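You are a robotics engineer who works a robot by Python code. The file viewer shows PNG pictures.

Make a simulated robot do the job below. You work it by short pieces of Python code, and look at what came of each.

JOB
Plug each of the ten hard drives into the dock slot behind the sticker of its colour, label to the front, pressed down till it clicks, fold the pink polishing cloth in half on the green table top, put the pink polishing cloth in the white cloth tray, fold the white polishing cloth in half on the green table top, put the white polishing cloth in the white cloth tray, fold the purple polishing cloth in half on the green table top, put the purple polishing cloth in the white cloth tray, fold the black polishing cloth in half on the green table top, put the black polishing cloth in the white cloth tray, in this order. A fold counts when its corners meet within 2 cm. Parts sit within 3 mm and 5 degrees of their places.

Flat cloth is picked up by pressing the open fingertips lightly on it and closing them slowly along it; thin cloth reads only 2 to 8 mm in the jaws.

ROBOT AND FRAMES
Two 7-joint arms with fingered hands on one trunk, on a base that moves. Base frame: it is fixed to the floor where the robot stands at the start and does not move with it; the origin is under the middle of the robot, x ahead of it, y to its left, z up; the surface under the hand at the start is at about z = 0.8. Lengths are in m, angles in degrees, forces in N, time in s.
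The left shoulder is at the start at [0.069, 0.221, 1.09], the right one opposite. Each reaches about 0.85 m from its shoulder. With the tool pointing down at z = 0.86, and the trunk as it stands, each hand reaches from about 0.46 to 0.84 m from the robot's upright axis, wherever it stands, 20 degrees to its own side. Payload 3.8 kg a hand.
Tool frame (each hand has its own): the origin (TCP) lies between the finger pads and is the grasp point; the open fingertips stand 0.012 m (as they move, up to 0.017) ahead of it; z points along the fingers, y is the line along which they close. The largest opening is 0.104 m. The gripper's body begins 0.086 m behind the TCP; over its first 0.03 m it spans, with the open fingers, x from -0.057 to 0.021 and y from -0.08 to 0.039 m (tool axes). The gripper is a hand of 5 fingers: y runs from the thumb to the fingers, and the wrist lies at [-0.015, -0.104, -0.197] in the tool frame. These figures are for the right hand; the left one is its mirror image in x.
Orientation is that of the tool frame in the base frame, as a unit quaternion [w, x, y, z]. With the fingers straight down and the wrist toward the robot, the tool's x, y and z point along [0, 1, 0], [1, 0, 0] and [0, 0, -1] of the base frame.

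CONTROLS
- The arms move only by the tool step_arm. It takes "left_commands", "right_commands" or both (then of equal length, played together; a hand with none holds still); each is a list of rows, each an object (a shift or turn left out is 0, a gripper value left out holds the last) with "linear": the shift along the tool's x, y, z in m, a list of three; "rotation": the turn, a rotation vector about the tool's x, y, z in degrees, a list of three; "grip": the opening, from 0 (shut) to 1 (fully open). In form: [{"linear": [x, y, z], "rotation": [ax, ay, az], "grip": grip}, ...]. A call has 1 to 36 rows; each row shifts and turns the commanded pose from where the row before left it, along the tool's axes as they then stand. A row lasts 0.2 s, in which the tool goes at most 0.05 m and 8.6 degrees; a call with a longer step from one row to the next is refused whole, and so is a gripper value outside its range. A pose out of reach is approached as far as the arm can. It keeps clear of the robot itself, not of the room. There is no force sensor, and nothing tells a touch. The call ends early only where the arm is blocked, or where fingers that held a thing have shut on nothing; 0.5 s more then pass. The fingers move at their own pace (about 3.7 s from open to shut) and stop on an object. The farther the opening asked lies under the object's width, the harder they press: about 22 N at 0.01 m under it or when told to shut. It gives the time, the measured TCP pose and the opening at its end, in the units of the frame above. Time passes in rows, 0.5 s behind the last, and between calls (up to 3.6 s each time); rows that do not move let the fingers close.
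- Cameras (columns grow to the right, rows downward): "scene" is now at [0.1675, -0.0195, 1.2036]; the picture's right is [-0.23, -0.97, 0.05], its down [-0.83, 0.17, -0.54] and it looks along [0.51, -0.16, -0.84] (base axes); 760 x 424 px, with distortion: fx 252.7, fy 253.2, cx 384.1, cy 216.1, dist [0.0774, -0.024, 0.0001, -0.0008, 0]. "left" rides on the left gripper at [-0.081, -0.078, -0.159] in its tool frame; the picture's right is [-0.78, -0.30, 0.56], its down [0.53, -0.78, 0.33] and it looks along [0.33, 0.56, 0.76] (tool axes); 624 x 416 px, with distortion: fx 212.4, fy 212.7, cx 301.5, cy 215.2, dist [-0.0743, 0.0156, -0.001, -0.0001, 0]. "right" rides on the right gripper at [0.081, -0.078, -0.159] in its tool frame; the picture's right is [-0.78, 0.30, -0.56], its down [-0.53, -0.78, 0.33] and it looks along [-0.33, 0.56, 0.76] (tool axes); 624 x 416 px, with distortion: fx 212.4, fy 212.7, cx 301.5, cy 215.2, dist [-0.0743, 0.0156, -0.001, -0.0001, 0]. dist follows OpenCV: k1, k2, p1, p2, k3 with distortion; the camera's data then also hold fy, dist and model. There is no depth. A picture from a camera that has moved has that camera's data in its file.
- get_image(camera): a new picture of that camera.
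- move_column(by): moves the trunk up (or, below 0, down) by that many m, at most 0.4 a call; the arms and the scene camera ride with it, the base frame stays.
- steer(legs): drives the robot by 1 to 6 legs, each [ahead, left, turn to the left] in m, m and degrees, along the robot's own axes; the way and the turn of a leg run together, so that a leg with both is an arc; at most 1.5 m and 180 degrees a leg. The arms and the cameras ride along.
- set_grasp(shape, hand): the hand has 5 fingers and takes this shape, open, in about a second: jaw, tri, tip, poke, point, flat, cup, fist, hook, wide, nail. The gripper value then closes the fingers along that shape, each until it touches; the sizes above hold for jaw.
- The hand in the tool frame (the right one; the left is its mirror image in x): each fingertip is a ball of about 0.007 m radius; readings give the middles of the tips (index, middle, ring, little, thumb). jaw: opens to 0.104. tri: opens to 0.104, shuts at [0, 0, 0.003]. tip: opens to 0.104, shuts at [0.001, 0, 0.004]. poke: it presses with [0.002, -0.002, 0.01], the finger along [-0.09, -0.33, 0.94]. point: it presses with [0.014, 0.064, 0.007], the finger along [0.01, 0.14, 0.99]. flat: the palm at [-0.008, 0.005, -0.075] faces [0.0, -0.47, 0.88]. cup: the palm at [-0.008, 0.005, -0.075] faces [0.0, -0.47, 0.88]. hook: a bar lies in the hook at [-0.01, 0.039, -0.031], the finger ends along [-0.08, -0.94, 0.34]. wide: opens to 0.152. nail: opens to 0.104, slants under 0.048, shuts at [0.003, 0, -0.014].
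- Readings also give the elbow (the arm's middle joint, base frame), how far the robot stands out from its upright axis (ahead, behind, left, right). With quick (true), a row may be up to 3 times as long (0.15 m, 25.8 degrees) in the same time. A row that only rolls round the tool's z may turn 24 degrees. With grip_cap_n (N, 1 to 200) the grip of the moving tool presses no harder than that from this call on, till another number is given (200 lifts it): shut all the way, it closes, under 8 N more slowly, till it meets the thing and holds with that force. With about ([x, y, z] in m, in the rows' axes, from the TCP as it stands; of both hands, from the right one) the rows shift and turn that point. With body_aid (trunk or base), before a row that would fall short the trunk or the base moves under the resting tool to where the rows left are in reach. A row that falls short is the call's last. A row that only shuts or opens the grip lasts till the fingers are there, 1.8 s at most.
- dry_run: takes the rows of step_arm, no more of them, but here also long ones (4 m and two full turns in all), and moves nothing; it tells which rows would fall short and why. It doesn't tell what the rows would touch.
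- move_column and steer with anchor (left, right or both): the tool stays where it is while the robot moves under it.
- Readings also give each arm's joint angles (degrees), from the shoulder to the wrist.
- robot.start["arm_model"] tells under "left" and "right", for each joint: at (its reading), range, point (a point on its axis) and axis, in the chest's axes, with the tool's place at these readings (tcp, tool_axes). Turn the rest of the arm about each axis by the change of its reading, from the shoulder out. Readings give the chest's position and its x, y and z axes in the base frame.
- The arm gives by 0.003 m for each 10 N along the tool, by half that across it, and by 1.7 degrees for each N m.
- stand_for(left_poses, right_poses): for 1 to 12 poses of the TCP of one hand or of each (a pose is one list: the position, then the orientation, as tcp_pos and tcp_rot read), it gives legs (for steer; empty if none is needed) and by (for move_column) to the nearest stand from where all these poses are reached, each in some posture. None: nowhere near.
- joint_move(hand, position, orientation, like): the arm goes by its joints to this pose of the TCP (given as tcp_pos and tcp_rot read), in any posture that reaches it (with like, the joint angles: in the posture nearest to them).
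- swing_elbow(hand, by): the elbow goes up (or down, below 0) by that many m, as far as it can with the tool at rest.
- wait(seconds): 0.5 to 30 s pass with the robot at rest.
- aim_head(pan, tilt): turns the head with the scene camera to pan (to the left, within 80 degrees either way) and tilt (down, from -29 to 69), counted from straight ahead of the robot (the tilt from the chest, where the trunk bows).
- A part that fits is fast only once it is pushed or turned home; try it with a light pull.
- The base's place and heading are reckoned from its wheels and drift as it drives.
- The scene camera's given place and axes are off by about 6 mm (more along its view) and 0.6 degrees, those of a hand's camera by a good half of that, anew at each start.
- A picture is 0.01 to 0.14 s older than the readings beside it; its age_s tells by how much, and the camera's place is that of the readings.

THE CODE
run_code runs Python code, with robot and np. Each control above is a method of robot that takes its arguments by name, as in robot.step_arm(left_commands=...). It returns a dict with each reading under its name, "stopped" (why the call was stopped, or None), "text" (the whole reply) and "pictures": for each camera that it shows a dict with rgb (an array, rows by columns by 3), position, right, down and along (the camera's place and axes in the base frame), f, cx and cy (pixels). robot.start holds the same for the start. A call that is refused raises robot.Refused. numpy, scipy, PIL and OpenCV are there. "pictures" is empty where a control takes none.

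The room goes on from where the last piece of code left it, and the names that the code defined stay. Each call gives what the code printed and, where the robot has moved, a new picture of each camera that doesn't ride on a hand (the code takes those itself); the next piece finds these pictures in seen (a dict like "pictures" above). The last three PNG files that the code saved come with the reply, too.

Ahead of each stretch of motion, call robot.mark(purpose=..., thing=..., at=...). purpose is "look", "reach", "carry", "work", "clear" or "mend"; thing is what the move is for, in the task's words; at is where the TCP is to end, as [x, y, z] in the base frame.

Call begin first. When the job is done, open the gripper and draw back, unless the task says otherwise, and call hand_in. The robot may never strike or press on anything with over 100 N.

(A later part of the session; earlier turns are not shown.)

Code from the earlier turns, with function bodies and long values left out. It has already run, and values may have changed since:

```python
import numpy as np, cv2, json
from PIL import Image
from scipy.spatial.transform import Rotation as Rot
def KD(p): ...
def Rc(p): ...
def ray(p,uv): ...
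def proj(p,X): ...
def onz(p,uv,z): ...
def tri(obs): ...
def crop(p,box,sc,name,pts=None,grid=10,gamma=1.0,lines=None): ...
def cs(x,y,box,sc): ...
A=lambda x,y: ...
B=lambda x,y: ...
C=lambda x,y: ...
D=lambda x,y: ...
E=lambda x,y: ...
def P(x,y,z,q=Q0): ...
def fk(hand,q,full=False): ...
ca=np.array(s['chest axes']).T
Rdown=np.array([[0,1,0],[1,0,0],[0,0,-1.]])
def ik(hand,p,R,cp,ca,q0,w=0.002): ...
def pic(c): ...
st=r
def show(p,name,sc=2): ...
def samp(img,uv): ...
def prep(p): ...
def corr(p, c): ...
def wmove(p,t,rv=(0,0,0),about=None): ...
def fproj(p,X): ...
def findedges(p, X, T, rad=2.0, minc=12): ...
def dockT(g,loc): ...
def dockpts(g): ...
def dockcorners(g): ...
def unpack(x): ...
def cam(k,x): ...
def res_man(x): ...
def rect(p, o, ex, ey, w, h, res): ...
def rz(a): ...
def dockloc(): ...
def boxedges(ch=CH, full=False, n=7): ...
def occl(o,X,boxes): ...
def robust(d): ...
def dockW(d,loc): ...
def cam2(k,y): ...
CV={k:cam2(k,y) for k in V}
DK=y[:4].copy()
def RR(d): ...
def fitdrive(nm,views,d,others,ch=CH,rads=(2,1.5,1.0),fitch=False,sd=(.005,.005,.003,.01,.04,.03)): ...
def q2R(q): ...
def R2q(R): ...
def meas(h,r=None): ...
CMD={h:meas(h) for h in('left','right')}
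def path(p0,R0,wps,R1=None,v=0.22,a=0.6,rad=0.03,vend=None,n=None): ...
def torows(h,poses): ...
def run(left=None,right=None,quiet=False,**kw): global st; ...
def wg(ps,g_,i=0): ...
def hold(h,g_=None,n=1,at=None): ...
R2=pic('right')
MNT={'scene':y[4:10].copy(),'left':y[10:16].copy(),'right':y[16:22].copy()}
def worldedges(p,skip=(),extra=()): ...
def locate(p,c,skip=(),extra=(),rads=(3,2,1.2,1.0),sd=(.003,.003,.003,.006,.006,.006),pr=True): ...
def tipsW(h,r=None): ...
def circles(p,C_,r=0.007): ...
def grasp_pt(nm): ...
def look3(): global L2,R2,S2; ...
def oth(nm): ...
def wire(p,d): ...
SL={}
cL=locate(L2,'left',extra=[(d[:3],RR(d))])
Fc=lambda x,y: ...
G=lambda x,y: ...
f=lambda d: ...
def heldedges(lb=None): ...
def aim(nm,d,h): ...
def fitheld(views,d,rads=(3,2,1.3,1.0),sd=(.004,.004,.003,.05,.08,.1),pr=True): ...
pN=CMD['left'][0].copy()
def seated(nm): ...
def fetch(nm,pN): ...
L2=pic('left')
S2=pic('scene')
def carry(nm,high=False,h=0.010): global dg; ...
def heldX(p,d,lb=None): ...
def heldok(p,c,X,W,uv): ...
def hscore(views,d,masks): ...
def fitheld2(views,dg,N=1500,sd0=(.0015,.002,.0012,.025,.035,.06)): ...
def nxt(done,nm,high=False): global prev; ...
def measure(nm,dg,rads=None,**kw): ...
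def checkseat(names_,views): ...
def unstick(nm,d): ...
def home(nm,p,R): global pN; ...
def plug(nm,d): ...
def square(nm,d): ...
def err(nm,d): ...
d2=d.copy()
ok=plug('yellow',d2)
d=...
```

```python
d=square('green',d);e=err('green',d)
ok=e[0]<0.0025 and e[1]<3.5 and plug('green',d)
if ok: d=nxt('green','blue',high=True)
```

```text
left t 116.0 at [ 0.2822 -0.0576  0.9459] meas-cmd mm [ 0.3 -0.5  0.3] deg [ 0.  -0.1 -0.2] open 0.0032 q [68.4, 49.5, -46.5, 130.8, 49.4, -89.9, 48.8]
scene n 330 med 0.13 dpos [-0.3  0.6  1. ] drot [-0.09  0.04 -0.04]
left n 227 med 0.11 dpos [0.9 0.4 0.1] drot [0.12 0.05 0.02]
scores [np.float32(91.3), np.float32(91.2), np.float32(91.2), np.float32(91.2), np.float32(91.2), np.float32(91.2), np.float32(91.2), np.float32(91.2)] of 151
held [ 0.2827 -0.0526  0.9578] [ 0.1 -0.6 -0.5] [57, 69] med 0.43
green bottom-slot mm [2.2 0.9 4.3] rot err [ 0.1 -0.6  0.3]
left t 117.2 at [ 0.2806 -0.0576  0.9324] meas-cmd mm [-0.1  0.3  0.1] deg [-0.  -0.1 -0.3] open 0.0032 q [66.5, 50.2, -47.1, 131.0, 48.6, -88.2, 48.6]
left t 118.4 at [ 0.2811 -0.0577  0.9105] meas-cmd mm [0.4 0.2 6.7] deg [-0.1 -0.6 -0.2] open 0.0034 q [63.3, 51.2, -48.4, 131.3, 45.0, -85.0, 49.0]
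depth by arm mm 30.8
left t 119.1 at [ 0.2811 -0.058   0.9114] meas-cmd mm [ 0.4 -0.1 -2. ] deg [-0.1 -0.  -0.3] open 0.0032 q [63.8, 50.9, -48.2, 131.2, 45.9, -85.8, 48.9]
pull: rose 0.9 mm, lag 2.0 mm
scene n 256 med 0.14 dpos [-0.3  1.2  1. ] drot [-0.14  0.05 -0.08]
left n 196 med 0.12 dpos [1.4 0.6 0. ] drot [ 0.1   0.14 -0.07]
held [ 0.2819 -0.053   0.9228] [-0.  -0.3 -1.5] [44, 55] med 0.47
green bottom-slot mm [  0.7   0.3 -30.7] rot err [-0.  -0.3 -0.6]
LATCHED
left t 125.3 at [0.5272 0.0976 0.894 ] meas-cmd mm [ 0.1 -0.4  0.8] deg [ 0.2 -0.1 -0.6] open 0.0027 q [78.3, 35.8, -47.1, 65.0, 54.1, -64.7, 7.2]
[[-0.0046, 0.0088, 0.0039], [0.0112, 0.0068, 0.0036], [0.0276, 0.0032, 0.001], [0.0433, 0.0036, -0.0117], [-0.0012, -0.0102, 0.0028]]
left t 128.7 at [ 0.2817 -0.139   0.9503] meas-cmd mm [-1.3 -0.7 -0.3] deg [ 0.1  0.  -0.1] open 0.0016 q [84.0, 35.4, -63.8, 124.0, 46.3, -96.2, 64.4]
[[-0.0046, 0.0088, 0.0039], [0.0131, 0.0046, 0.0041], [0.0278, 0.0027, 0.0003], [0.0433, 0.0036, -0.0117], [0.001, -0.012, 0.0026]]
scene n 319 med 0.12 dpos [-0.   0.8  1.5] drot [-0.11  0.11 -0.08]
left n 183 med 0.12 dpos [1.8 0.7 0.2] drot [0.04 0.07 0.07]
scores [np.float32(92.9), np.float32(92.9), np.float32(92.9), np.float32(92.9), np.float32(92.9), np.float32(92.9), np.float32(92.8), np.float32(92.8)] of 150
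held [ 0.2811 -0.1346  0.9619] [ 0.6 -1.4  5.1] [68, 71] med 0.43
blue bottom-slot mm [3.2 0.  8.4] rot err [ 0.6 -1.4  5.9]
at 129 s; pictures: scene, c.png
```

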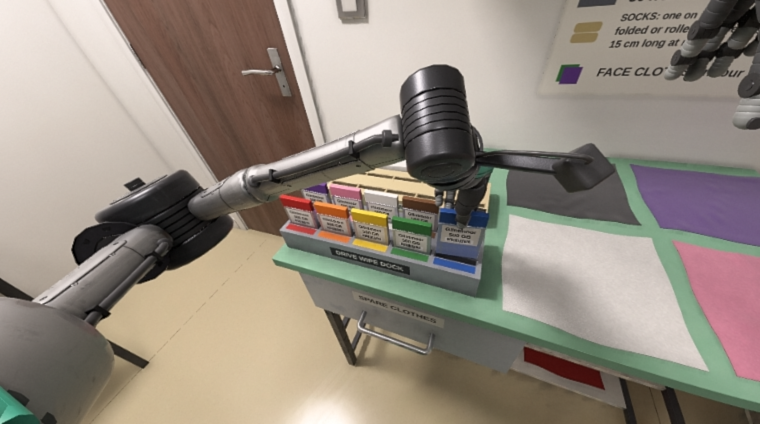

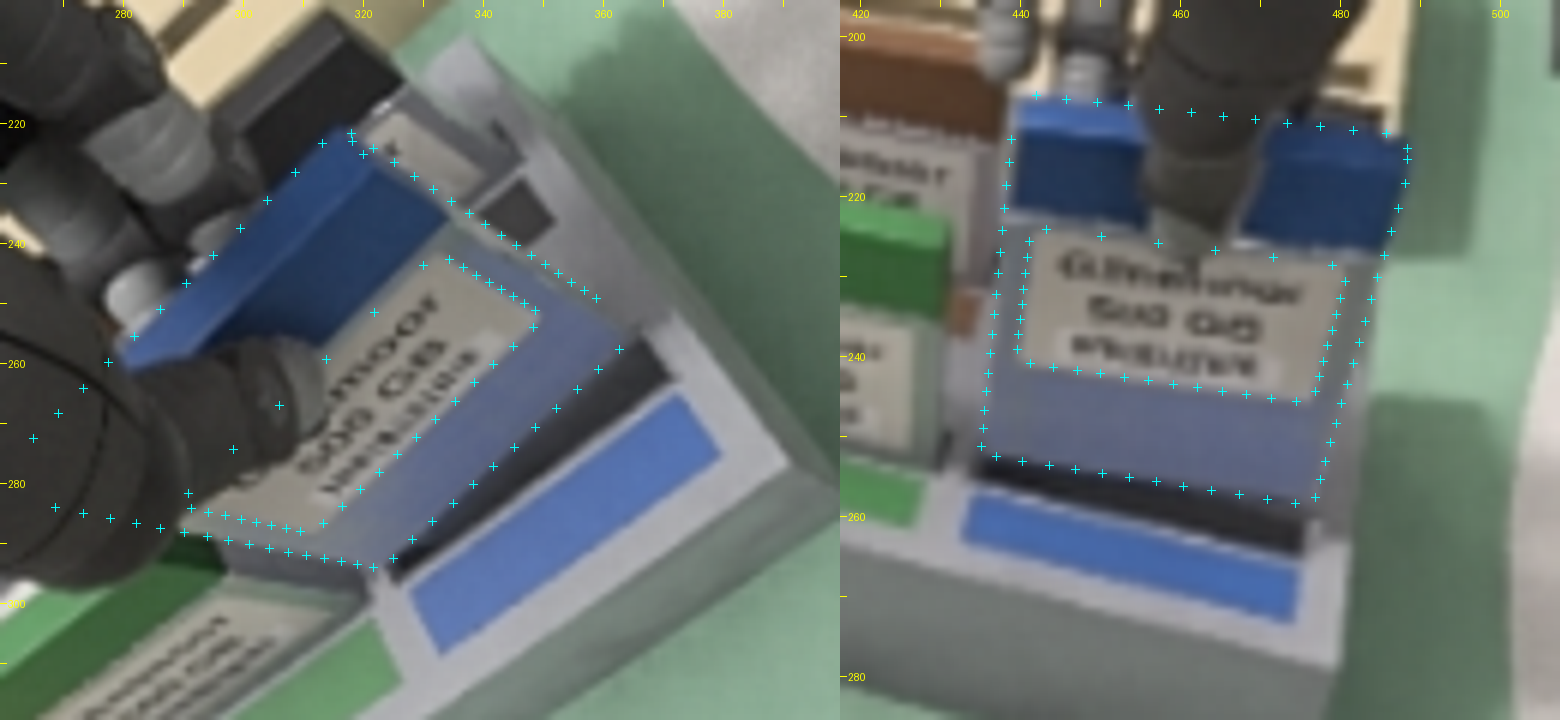

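```python
d=square('blue',d);e=err('blue',d)
ok=e[0]<0.0025 and e[1]<3.5 and plug('blue',d)
```

```text
left t 129.6 at [ 0.2815 -0.1377  0.9469] meas-cmd mm [-0.2 -0.4  0.2] deg [ 0.2 -0.2 -0.3] open 0.0016 q [82.6, 37.6, -62.3, 123.9, 49.5, -91.7, 58.9]
scene n 323 med 0.12 dpos [0.1 0.8 1.4] drot [-0.1   0.11 -0.06]
left n 171 med 0.13 dpos [1.5 0.9 0.1] drot [0.01 0.03 0.05]
scores [np.float32(98.0), np.float32(98.0), np.float32(98.0), np.float32(98.0), np.float32(98.0), np.float32(98.0), np.float32(98.0), np.float32(97.9)] of 154
held [ 0.281  -0.1325  0.9583] [ 0.  -0.6 -0. ] [62, 73] med 0.41
blue bottom-slot mm [1.6 1.  4.8] rot err [ 0.  -0.6  0.9]
left t 130.8 at [ 0.2809 -0.1387  0.9332] meas-cmd mm [-0.1 -0.5  0.3] deg [ 0.  -0.2  0.1] open 0.0018 q [81.0, 38.0, -63.1, 124.0, 48.4, -90.2, 58.7]
left t 132.5 at [ 0.2806 -0.1381  0.9111] meas-cmd mm [-0.4  0.1  6.7] deg [-0.1 -0.5 -0.2] open 0.0021 q [78.3, 38.9, -64.6, 124.4, 45.3, -87.7, 58.7]
depth by arm mm 30.8
left t 133.1 at [ 0.2805 -0.1382  0.9123] meas-cmd mm [-0.5  0.  -1.7] deg [ 0.1  0.2 -0.2] open 0.002 q [78.7, 38.7, -64.3, 124.3, 46.1, -88.4, 58.5]
pull: rose 1.2 mm, lag 1.7 mm
scene n 263 med 0.14 dpos [-0.4  2.   2.1] drot [-0.23  0.11 -0.17]
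left n 133 med 0.11 dpos [ 1.1  1.  -0.1] drot [-0.02 -0.07 -0.01]
held [ 0.2802 -0.1332  0.9234] [-0.2 -0.4 -2.3] [48, 53] med 0.45
blue bottom-slot mm [  0.4  -0.2 -30. ] rot err [-0.2 -0.4 -1.4]
LATCHED
at 133 s; pictures: scene, c.png
```

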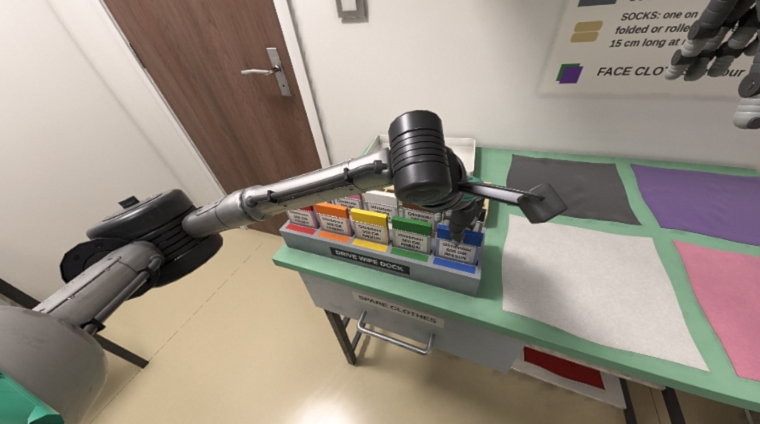

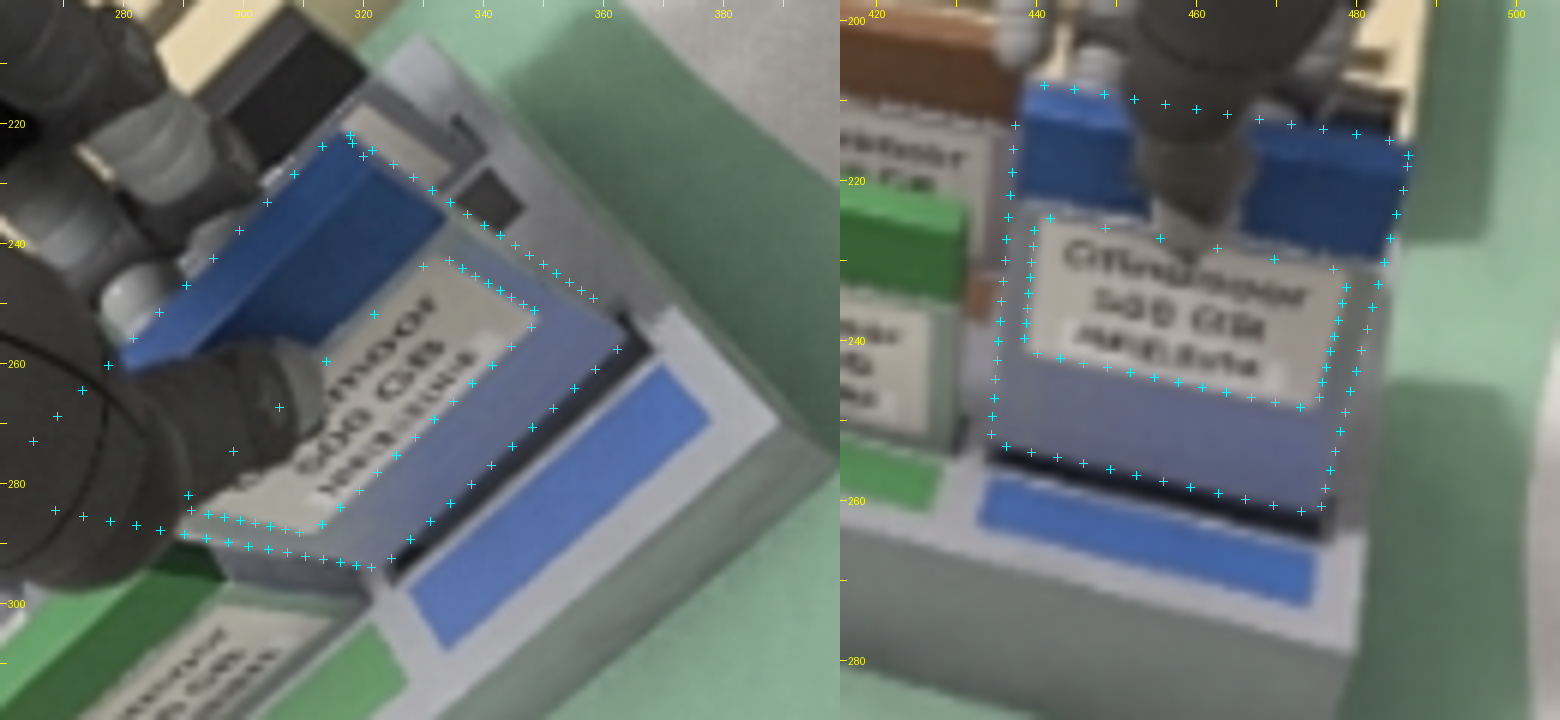

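```python
seated('blue')
ZT=0.7985
c0=CV['S0'];c1=CV['S1'];cr=CV['R1']
for k,uv in {'white':[(879,338),(1099,308),(1257,523),(974,574)],'pink':[(1123,301),(1324,274),(1519,462),(1287,511)],'black':[(809,175),(987,158),(1076,286),(860,315)],'purple':[(1007,153),(1172,137),(1296,254),(1099,280)],'table':[(296,783),(418,190),(1160,122),(1519,500)]}.items():
    print(k,onz(c0,np.array([E(*q) for q in uv]),ZT+0.001).round(3).tolist())
print('R1 pink',onz(cr,np.array([E(618,510),E(548,697),E(699,758)]),ZT+.001).round(3).tolist(),'table corner',onz(cr,E(697,782),ZT).round(3))
print('wall foot',onz(c0,np.array([E(740,168),E(900,151),E(1160,122),E(1400,98)]),ZT).round(3).tolist())
a=rect(c0,[0.86,0.28,ZT],[0,-1,0],[-1,0,0],1.15,0.7,0.0008);Image.fromarray(a).save('a.png')
crop(CV['S0'],(400,60,760,300),4,'b.png',gamma=1.0)
```

```text
white [[0.488, -0.233, 0.8], [0.479, -0.482, 0.8], [0.23, -0.47, 0.8], [0.238, -0.222, 0.8]]
pink [[0.483, -0.513, 0.8], [0.474, -0.759, 0.8], [0.229, -0.749, 0.8], [0.234, -0.502, 0.8]]
black [[0.774, -0.236, 0.8], [0.764, -0.485, 0.8], [0.515, -0.475, 0.8], [0.523, -0.224, 0.8]]
purple [[0.769, -0.517, 0.8], [0.756, -0.763, 0.8], [0.509, -0.752, 0.8], [0.518, -0.506, 0.8]]
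table [[0.216, 0.244, 0.8], [0.813, 0.237, 0.8], [0.794, -0.769, 0.8], [0.199, -0.712, 0.8]]
R1 pink [[0.483, -0.514, 0.8], [0.234, -0.503, 0.8], [0.228, -0.753, 0.8]] table corner [ 0.201 -0.758  0.798]
wall foot [[0.806, -0.15, 0.798], [0.805, -0.375, 0.798], [0.796, -0.771, 0.798], [0.787, -1.189, 0.798]]
at 133 s; pictures: a.png, b.png
```

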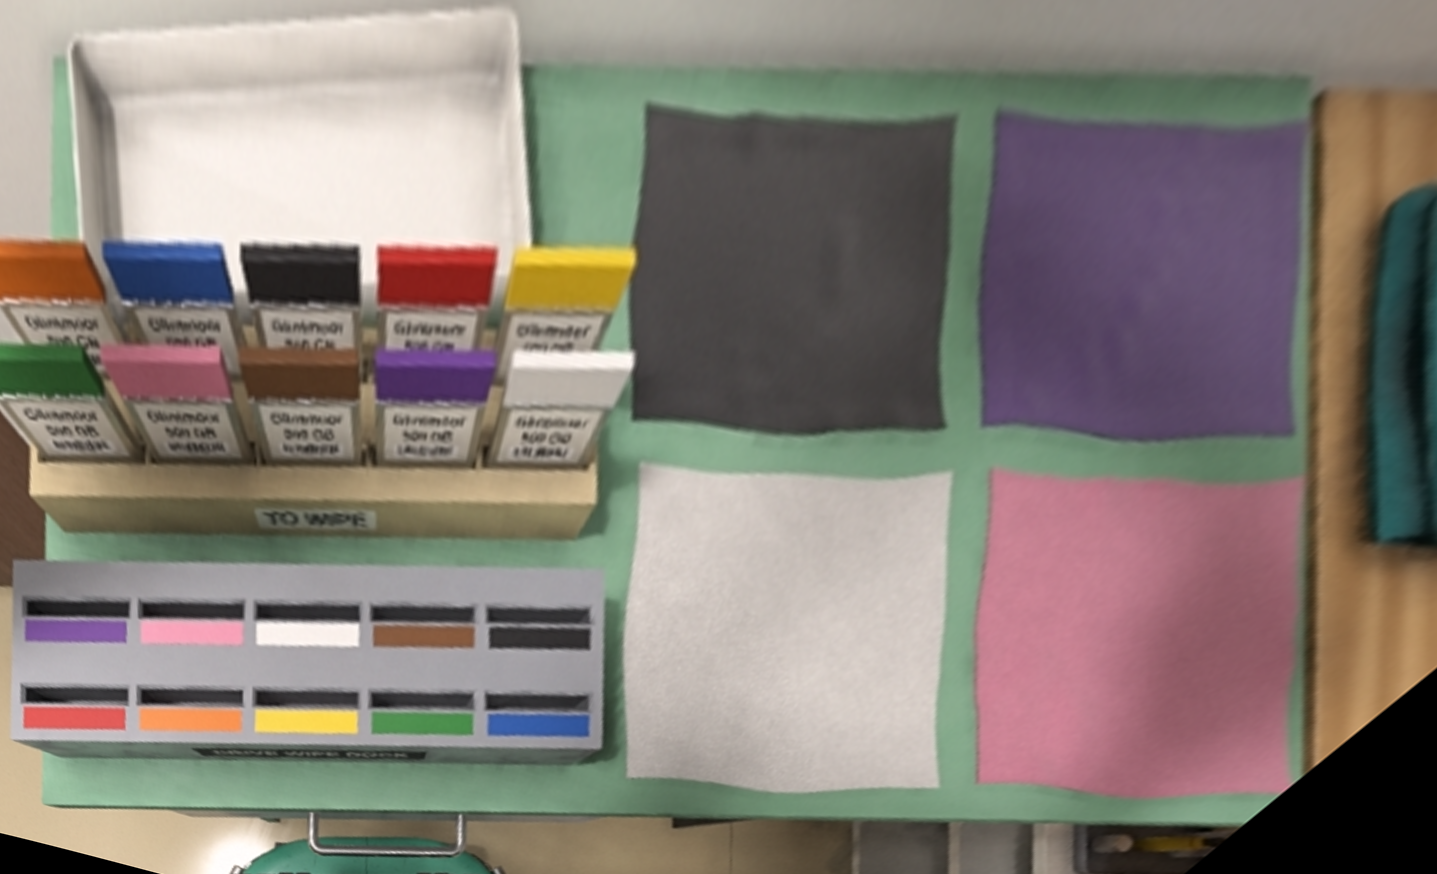

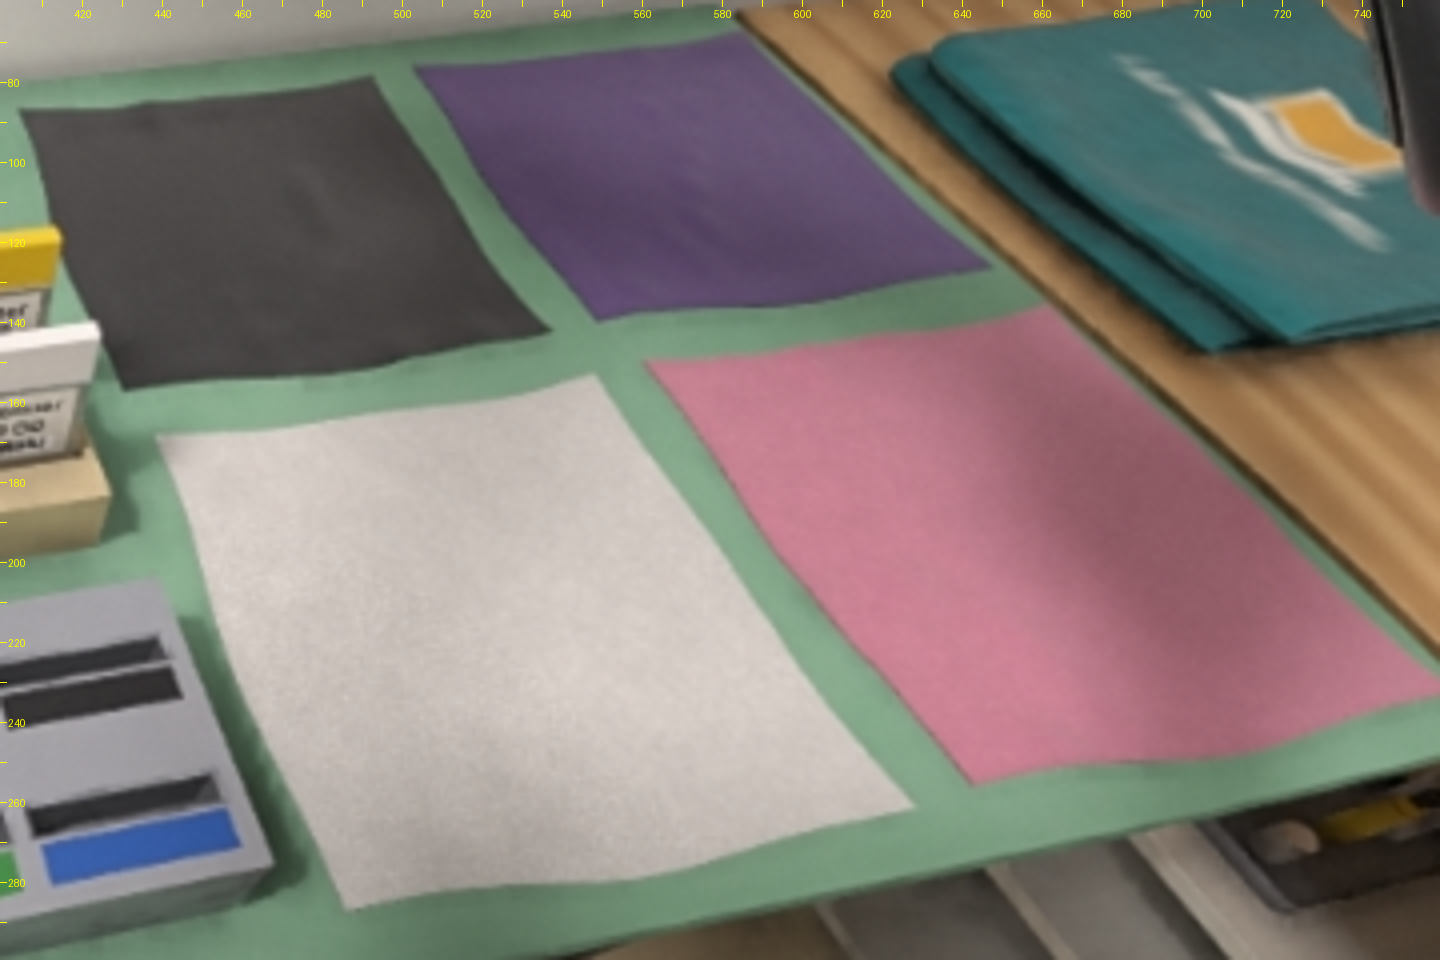

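```python
def rx(a):return Rot.from_rotvec([a,0,0]).as_matrix()
def ry(a):return Rot.from_rotvec([0,a,0]).as_matrix()
SG={'left':1,'right':-1}
def HR(h,th=0,psi=10,roll=5,pitch=0):
    s_=SG[h];return rz(th)@ry(-np.radians(pitch))@rz(-s_*np.radians(psi))@rx(-s_*np.radians(roll))@Rdown
def pad(a,b_):
    n=max(len(a),len(b_));return a+[(a[-1][0],a[-1][1])]*(n-len(a)),b_+[(b_[-1][0],b_[-1][1])]*(n-len(b_))
def dry(left,right):
    t=robot.dry_run(left_commands=torows('left',left),right_commands=torows('right',right))['text'];print(t.split('\nleft fingertips')[0]);return t.startswith('every row')
bx,by=st['robot x, y, heading'][:2]
ready={h:np.array([bx+0.47,by+SG[h]*0.11,0.975]) for h in SG}
# reach test of the fold in this stand's frame
test={h:[(ready[h],HR(h))]+[(np.array([bx+xx,by+SG[h]*0.1,zz]),HR(h)) for xx,zz in((0.46,0.808),(0.5,0.87),(0.56,0.9),(0.64,0.81),(0.56,0.81),(0.56,1.0))] for h in SG}
dry(test['left'],test['right'])
```

```text
every row is in reach
at 133 s; pictures: scene
```

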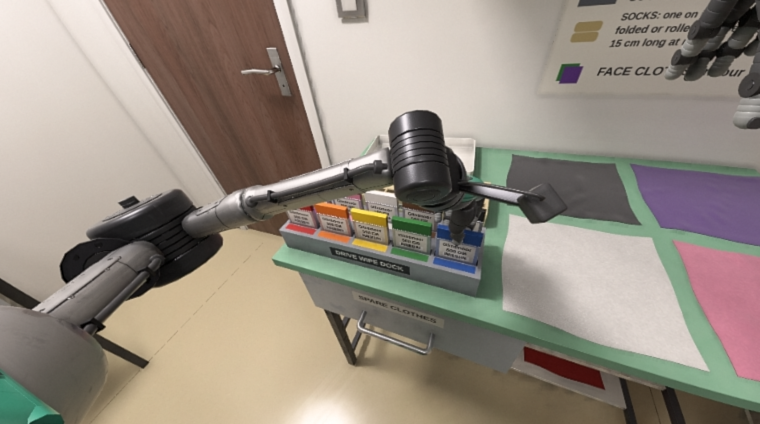

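```python
p,R=CMD['left']
robot.mark(purpose='clear',thing='blue hard drive',at=ready['left'].tolist())
run(left=[(pN,R,None),(pN,R,0.31)],quiet=True)
pl=path(pN,R,[np.r_[pN[:2],0.975],ready['left']],HR('left'),rad=0.03,v=0.15,a=0.4,n=8)
pr=hold('right',0.31,2)+path(*CMD['right'],[ready['right']],HR('right'),v=0.15,a=0.4,n=8)
pl,pr=pad(pl,pr)
robot.mark(purpose='reach',thing='pink polishing cloth',at=ready['right'].tolist())
if dry(pl,pr):
    run(left=pl,right=pr)
    look3();cS=locate(S2,'scene');cL=locate(L2,'left');cR=locate(R2,'right')
    checkseat(list(SL),[cS,cL,cR])
    show(L2,'a.png');show(R2,'b.png');show(S2,'c.png')
```

```text
every row is in reach
left t 137.1 at [ 0.2656 -0.0607  0.9751] meas-cmd mm [-0.5 -0.5  0.1] deg [ 0.  -0.  -0.2] open 0.0324 q [80.1, 52.0, -51.5, 129.2, 62.3, -91.4, 57.6]
right t 137.1 at [ 0.2658 -0.2802  0.9754] meas-cmd mm [-0.3  0.   0.4] deg [ 0.1 -0.1 -0.2] open 0.0324 q [89.3, 55.5, -61.1, 129.4, -114.4, 86.4, -119.1]
scene n 380 med 0.14 dpos [-0.7  1.8  1.5] drot [-0.23 -0.   -0.1 ]
left n 244 med 0.13 dpos [1.5 1.  0.6] drot [-0.13  0.13  0.1 ]
right n 228 med 0.13 dpos [0.8 1.5 1.2] drot [-0.25 -0.02  0.04]
purple top-nominal mm [ 0.6  0.2 -0.7] 36
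pink top-nominal mm [ 0.2  0.6 -0.3] 48
white top-nominal mm [ 0.4 -0.3 -0.3] 47
brown top-nominal mm [-1.2 -0.7  1.4] 69
black top-nominal mm [ 0.7 -0.  -1. ] 83
red top-nominal mm [ 0.3  0.4 -0.6] 61
orange top-nominal mm [ 0.1  0.6 -0.3] 64
yellow top-nominal mm [ 0.2  0.4 -0.3] 74
green top-nominal mm [-0.1 -0.3  0.2] 85
blue top-nominal mm [ 0.3  0.  -0.6] 76
at 137 s; pictures: scene, a.png, b.png, c.png
```

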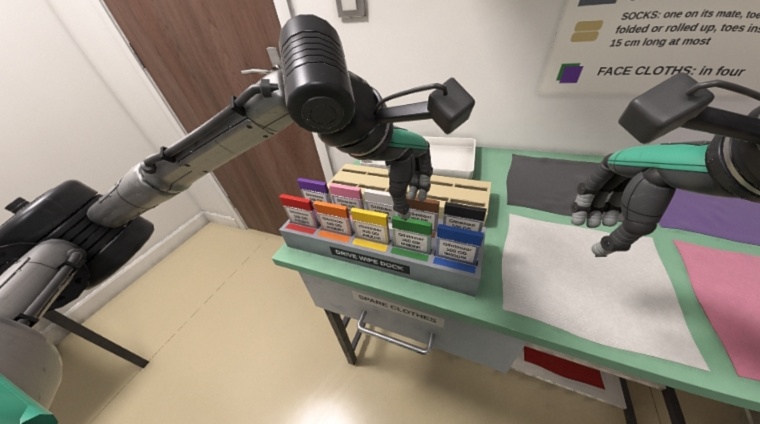

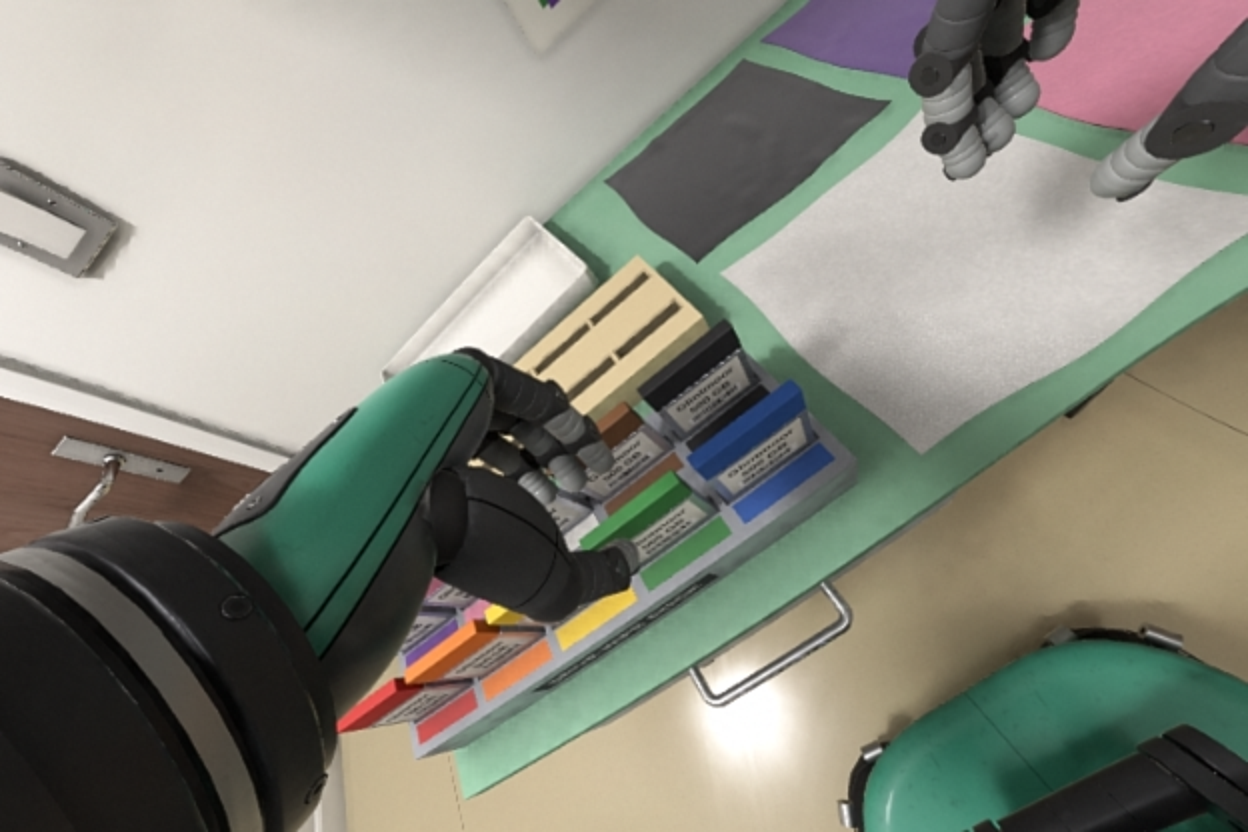

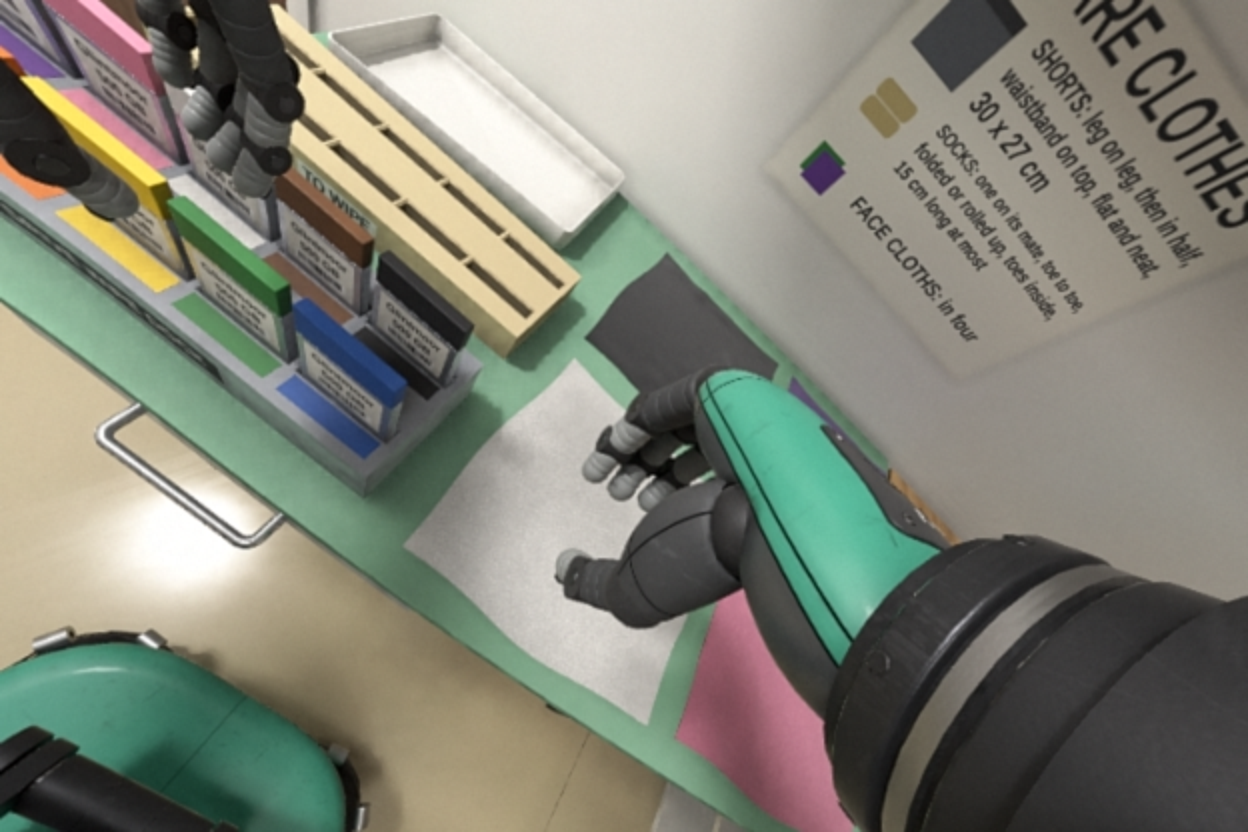

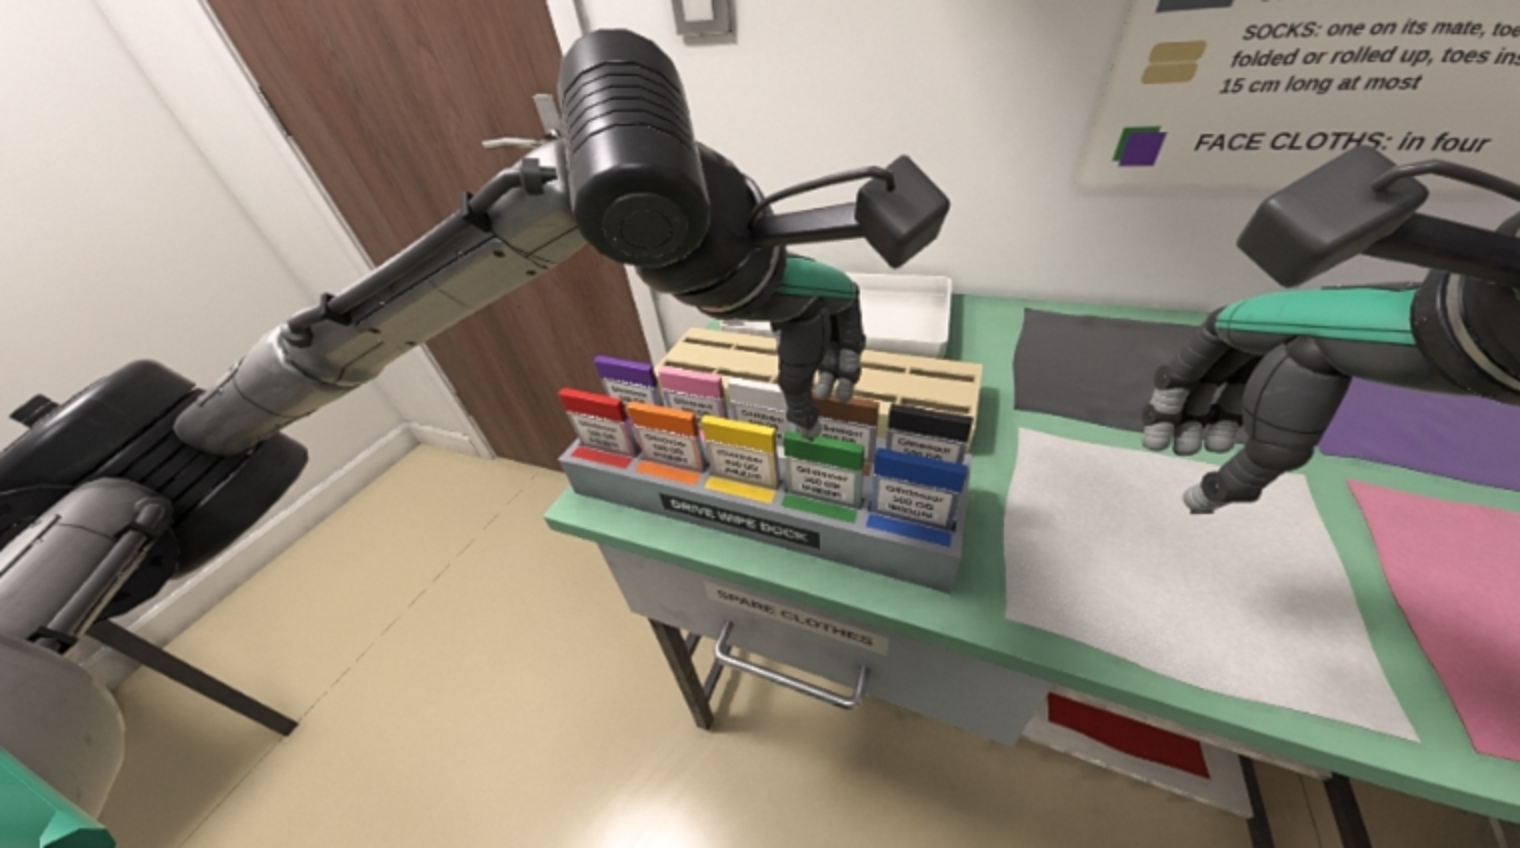

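```python
robot.mark(purpose='look',thing='way to the pink polishing cloth',at=ready['right'].tolist())
st=robot.aim_head(pan=-45,tilt=45)
S3=pic('scene');show(S3,'a.png');print(st['stands out'],st['right_elbow'])
```

```text
[0.54, 0.36, 0.51, 0.52] [0.0501, -0.6179, 1.0619]
at 139 s; pictures: scene, a.png
```

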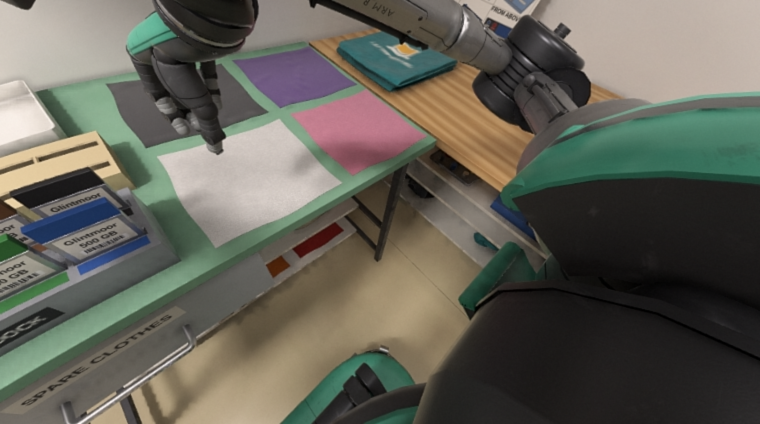

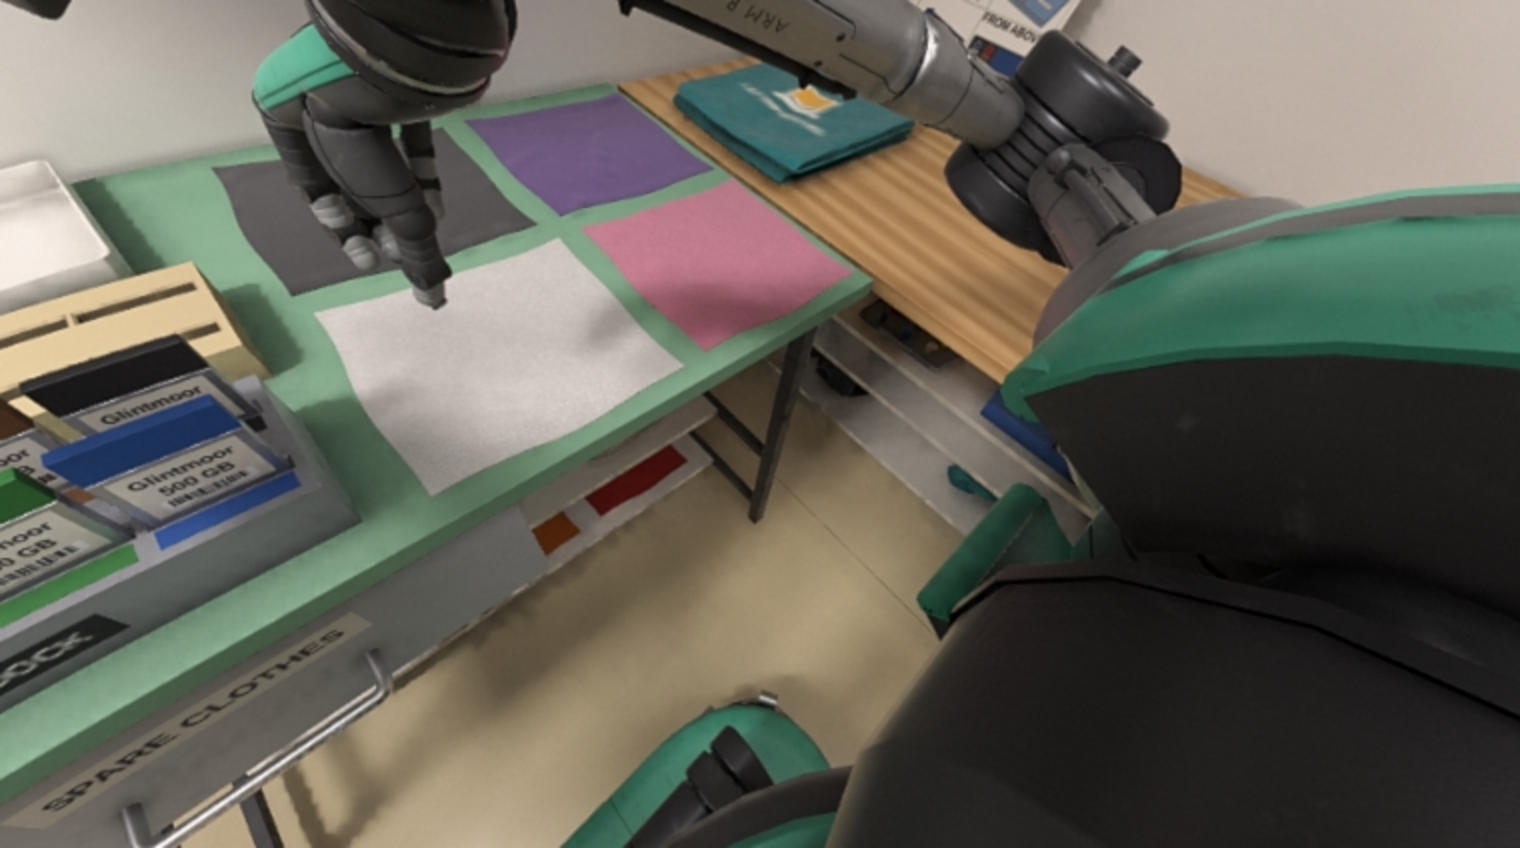

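```python
c3=corr(S3,MNT['scene'])
for k,(a,b_) in {'bin rim left':((1272,712),(922,600)),'bin rim right':((1500,645),(1022,487)),'pink FR':((1519,462),(853,270)),'white FR':((1257,523),(683,366)),'leg foot':((1040,615),(755,520))}.items():
    X,e=tri([(c0,E(*a)),(c3,E(*b_))]);print(k,X.round(3),e)
print('bench edge',onz(c3,np.array([E(873,285),E(1000,383),E(620,85)]),0.80).round(3).tolist())
print('bench far',onz(c3,np.array([E(1240,195),E(1180,165)]),0.80).round(3).tolist())
print('floor: shelf foot',onz(c3,np.array([E(810,400),E(960,530)]),0.0).round(3).tolist(),'leg',onz(c3,E(755,520),0).round(3))
print('own base',onz(c3,np.array([E(770,705),E(830,760),E(640,770)]),0.25).round(3).tolist())
crop(c3,(420,180,640,360),6,'a.png',gamma=0.6)
crop(c0,(560,250,760,424),6,'b.png',gamma=0.6)
cl=CV['L1'];print('base L1',onz(cl,np.array([E(922,755),E(960,700),E(1230,622)]),0.12).round(3).tolist())
print('base R1',onz(cr,np.array([E(85,665),E(295,735),E(328,785)]),0.12).round(3).tolist())
for a,b_ in(((925,755),None),):pass
```

```text
bin rim left [-0.028 -0.668  0.459] [array([21.9, 44.8]), array([-19.8, -25.1])]
bin rim right [-0.016 -0.842  0.601] [array([28.1, 47.9]), array([-24.5, -24. ])]
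pink FR [ 0.23  -0.753  0.798] [array([ 0.2, -0.2]), array([-0. ,  0.2])]
white FR [ 0.229 -0.467  0.801] [array([-0.3,  0.4]), array([ 0. , -0.3])]
leg foot [ 0.273 -0.744 -0.022] [array([ 0.3, -0.6]), array([-0.1,  0.6])]
bench edge [[0.193, -0.749, 0.8], [-0.007, -0.737, 0.8], [0.779, -0.78, 0.8]]
bench far [[-0.049, -1.506, 0.8], [0.063, -1.516, 0.8]]
floor: shelf foot [[0.456, -1.152, 0.0], [-0.115, -1.147, 0.0]] leg [ 0.27  -0.737  0.   ]
own base [[-0.059, -0.423, 0.25], [-0.178, -0.441, 0.25], [0.018, -0.221, 0.25]]
base L1 [[-0.055, 0.114, 0.12], [0.005, 0.006, 0.12], [0.001, -0.378, 0.12]]
base R1 [[0.01, 0.022, 0.12], [0.006, -0.351, 0.12], [-0.055, -0.459, 0.12]]
at 139 s; pictures: a.png, b.png
```

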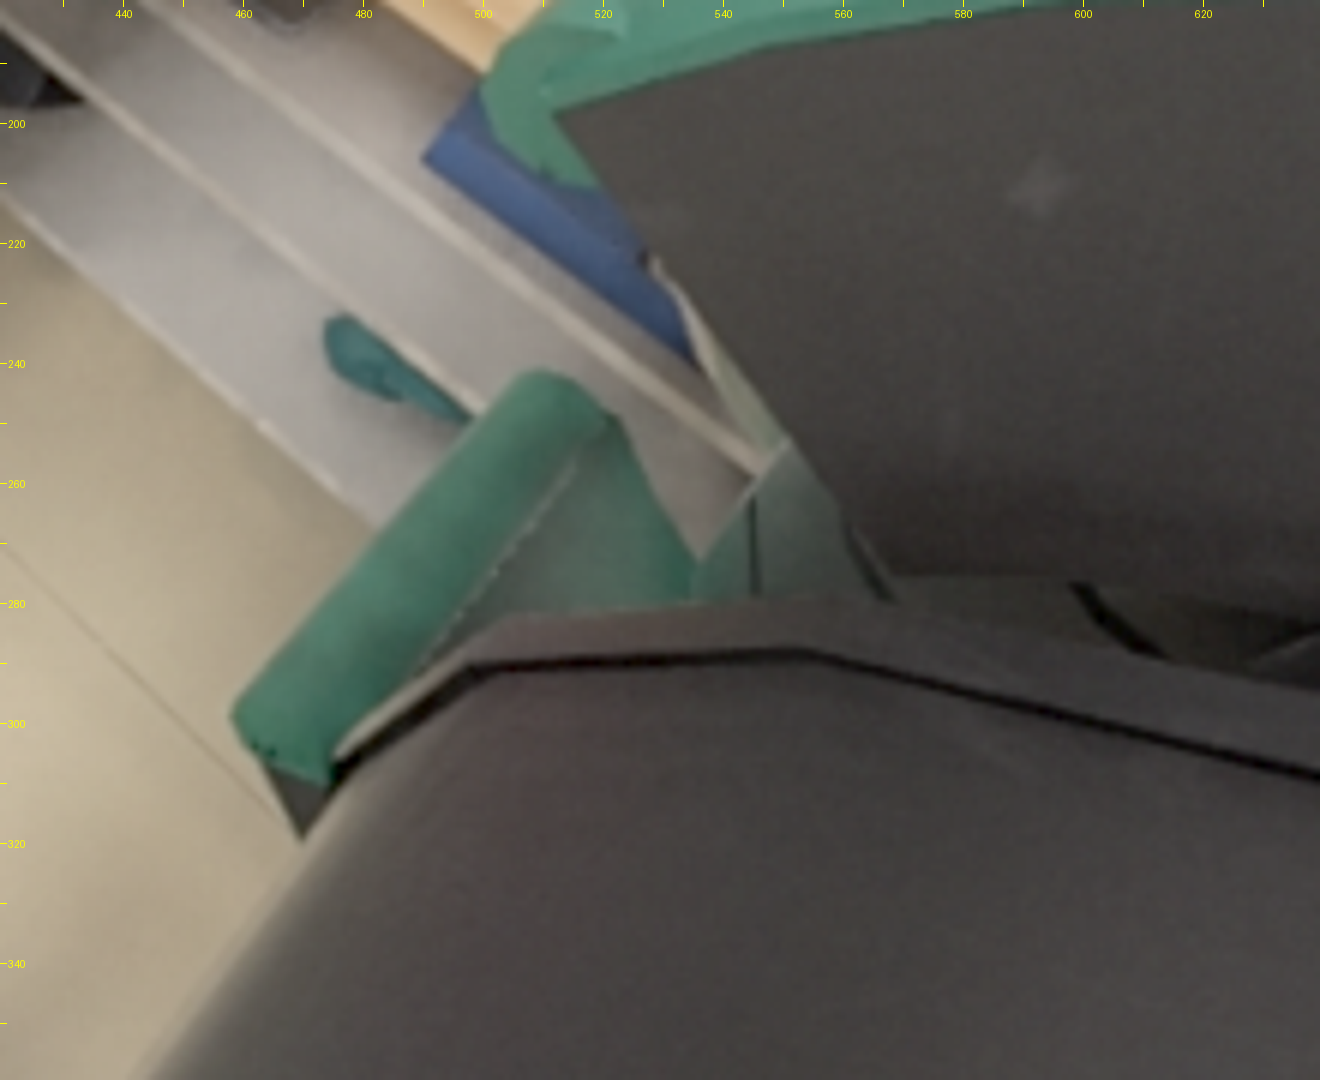

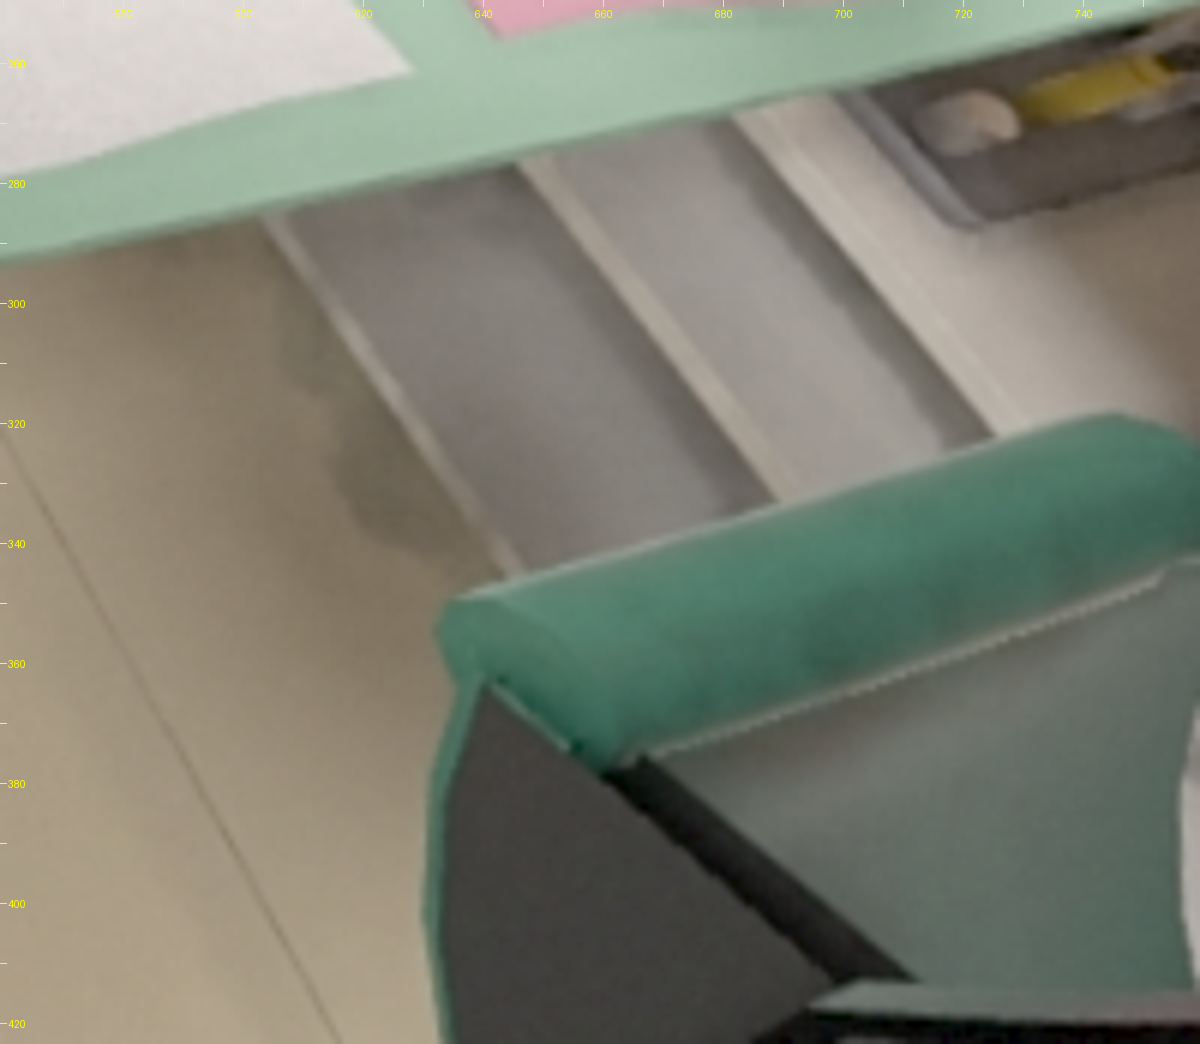

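```python
CLO={'pink':(0.2315,-0.628,-0.03),'white':(0.234,-0.349,-0.035),'purple':(0.513,-0.632,-0.04),'black':(0.519,-0.352,-0.035)}
def clothposes(nm,psi=(10,10)):
    xn,yc,th=CLO[nm];out={}
    for h,ps_ in zip(SG,psi):
        out[h]=[(np.array([xn,yc,0])+rz(th)@[a,SG[h]*0.1,z],HR(h,th,ps_)) for a,z in((0.03,0.86),(0.03,0.81),(0.125,0.89),(0.225,0.815),(0.16,0.81),(0.16,0.98))]
    return out
def evalstand(poses,b,dz=0):
    cpb=np.array([b[0],b[1],0])+rz(np.radians(b[2]))@[0.03,0,1.0985+dz];cab=rz(np.radians(b[2]))@ca;out=[]
    for h in SG:
        q=np.array(st[h+'_joint angles']);ms=[];ez=[]
        for p,R in poses[h]:
            q,e,m=ik(h,p,R,cpb,cab,q);ms.append(round(m) if e<1e-3 else -round(e*1e3));ez.append((cab@fk(h,q,True)[2][3]+cpb)[2])
        out.append((ms,round(min(ez),2)))
    return out
for nm,bs in(('pink',[(-0.2,-0.42,0),(-0.2,-0.42,-10),(-0.17,-0.42,-18)]),('purple',[(-0.02,-0.42,0),(-0.02,-0.42,-10),(-0.02,-0.42,-18),(0.02,-0.42,-15)]),('white',[(-0.2,-0.35,0)]),('black',[(-0.02,-0.35,0),(0.02,-0.35,0)])):
    for b_ in bs:print(nm,b_,evalstand(clothposes(nm),b_))
```

```text
pink (-0.2, -0.42, 0) [([35, 37, 35, 23, 31, 32], np.float64(1.01)), ([15, 17, 23, 8, 22, 14], np.float64(1.15))]
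pink (-0.2, -0.42, -10) [([26, 28, 41, 41, 45, 40], np.float64(1.01)), ([22, 24, 19, 5, 18, 13], np.float64(1.07))]
pink (-0.17, -0.42, -18) [([15, 17, 30, 46, 39, 36], np.float64(1.02)), ([23, 25, 20, 5, 18, 13], np.float64(1.07))]
purple (-0.02, -0.42, 0) [([34, 34, 23, -39, 13, 13], np.float64(1.01)), ([22, 24, 10, -23, 4, 3], np.float64(1.06))]
purple (-0.02, -0.42, -10) [([39, 43, 41, -5, 35, 35], np.float64(1.02)), ([21, 23, 6, -43, -6, -6], np.float64(1.06))]
purple (-0.02, -0.42, -18) [([37, 40, 45, 38, 49, 39], np.float64(1.01)), ([17, 19, -1, -63, -22, -23], np.float64(1.06))]
purple (0.02, -0.42, -15) [([32, 35, 43, 40, 49, 39], np.float64(1.01)), ([23, 25, 10, -30, 2, 2], np.float64(1.06))]
white (-0.2, -0.35, 0) [([13, 15, 34, 56, 45, 42], np.float64(1.0)), ([11, 13, 31, 46, 38, 42], np.float64(1.06))]
black (-0.02, -0.35, 0) [([37, 38, 51, 29, 49, 44], np.float64(1.0)), ([34, 35, 42, 16, 38, 30], np.float64(1.06))]
black (0.02, -0.35, 0) [([27, 29, 50, 44, 55, 43], np.float64(1.0)), ([25, 27, 48, 31, 46, 37], np.float64(1.07))]
at 139 s; pictures: none, as the robot has not moved
```

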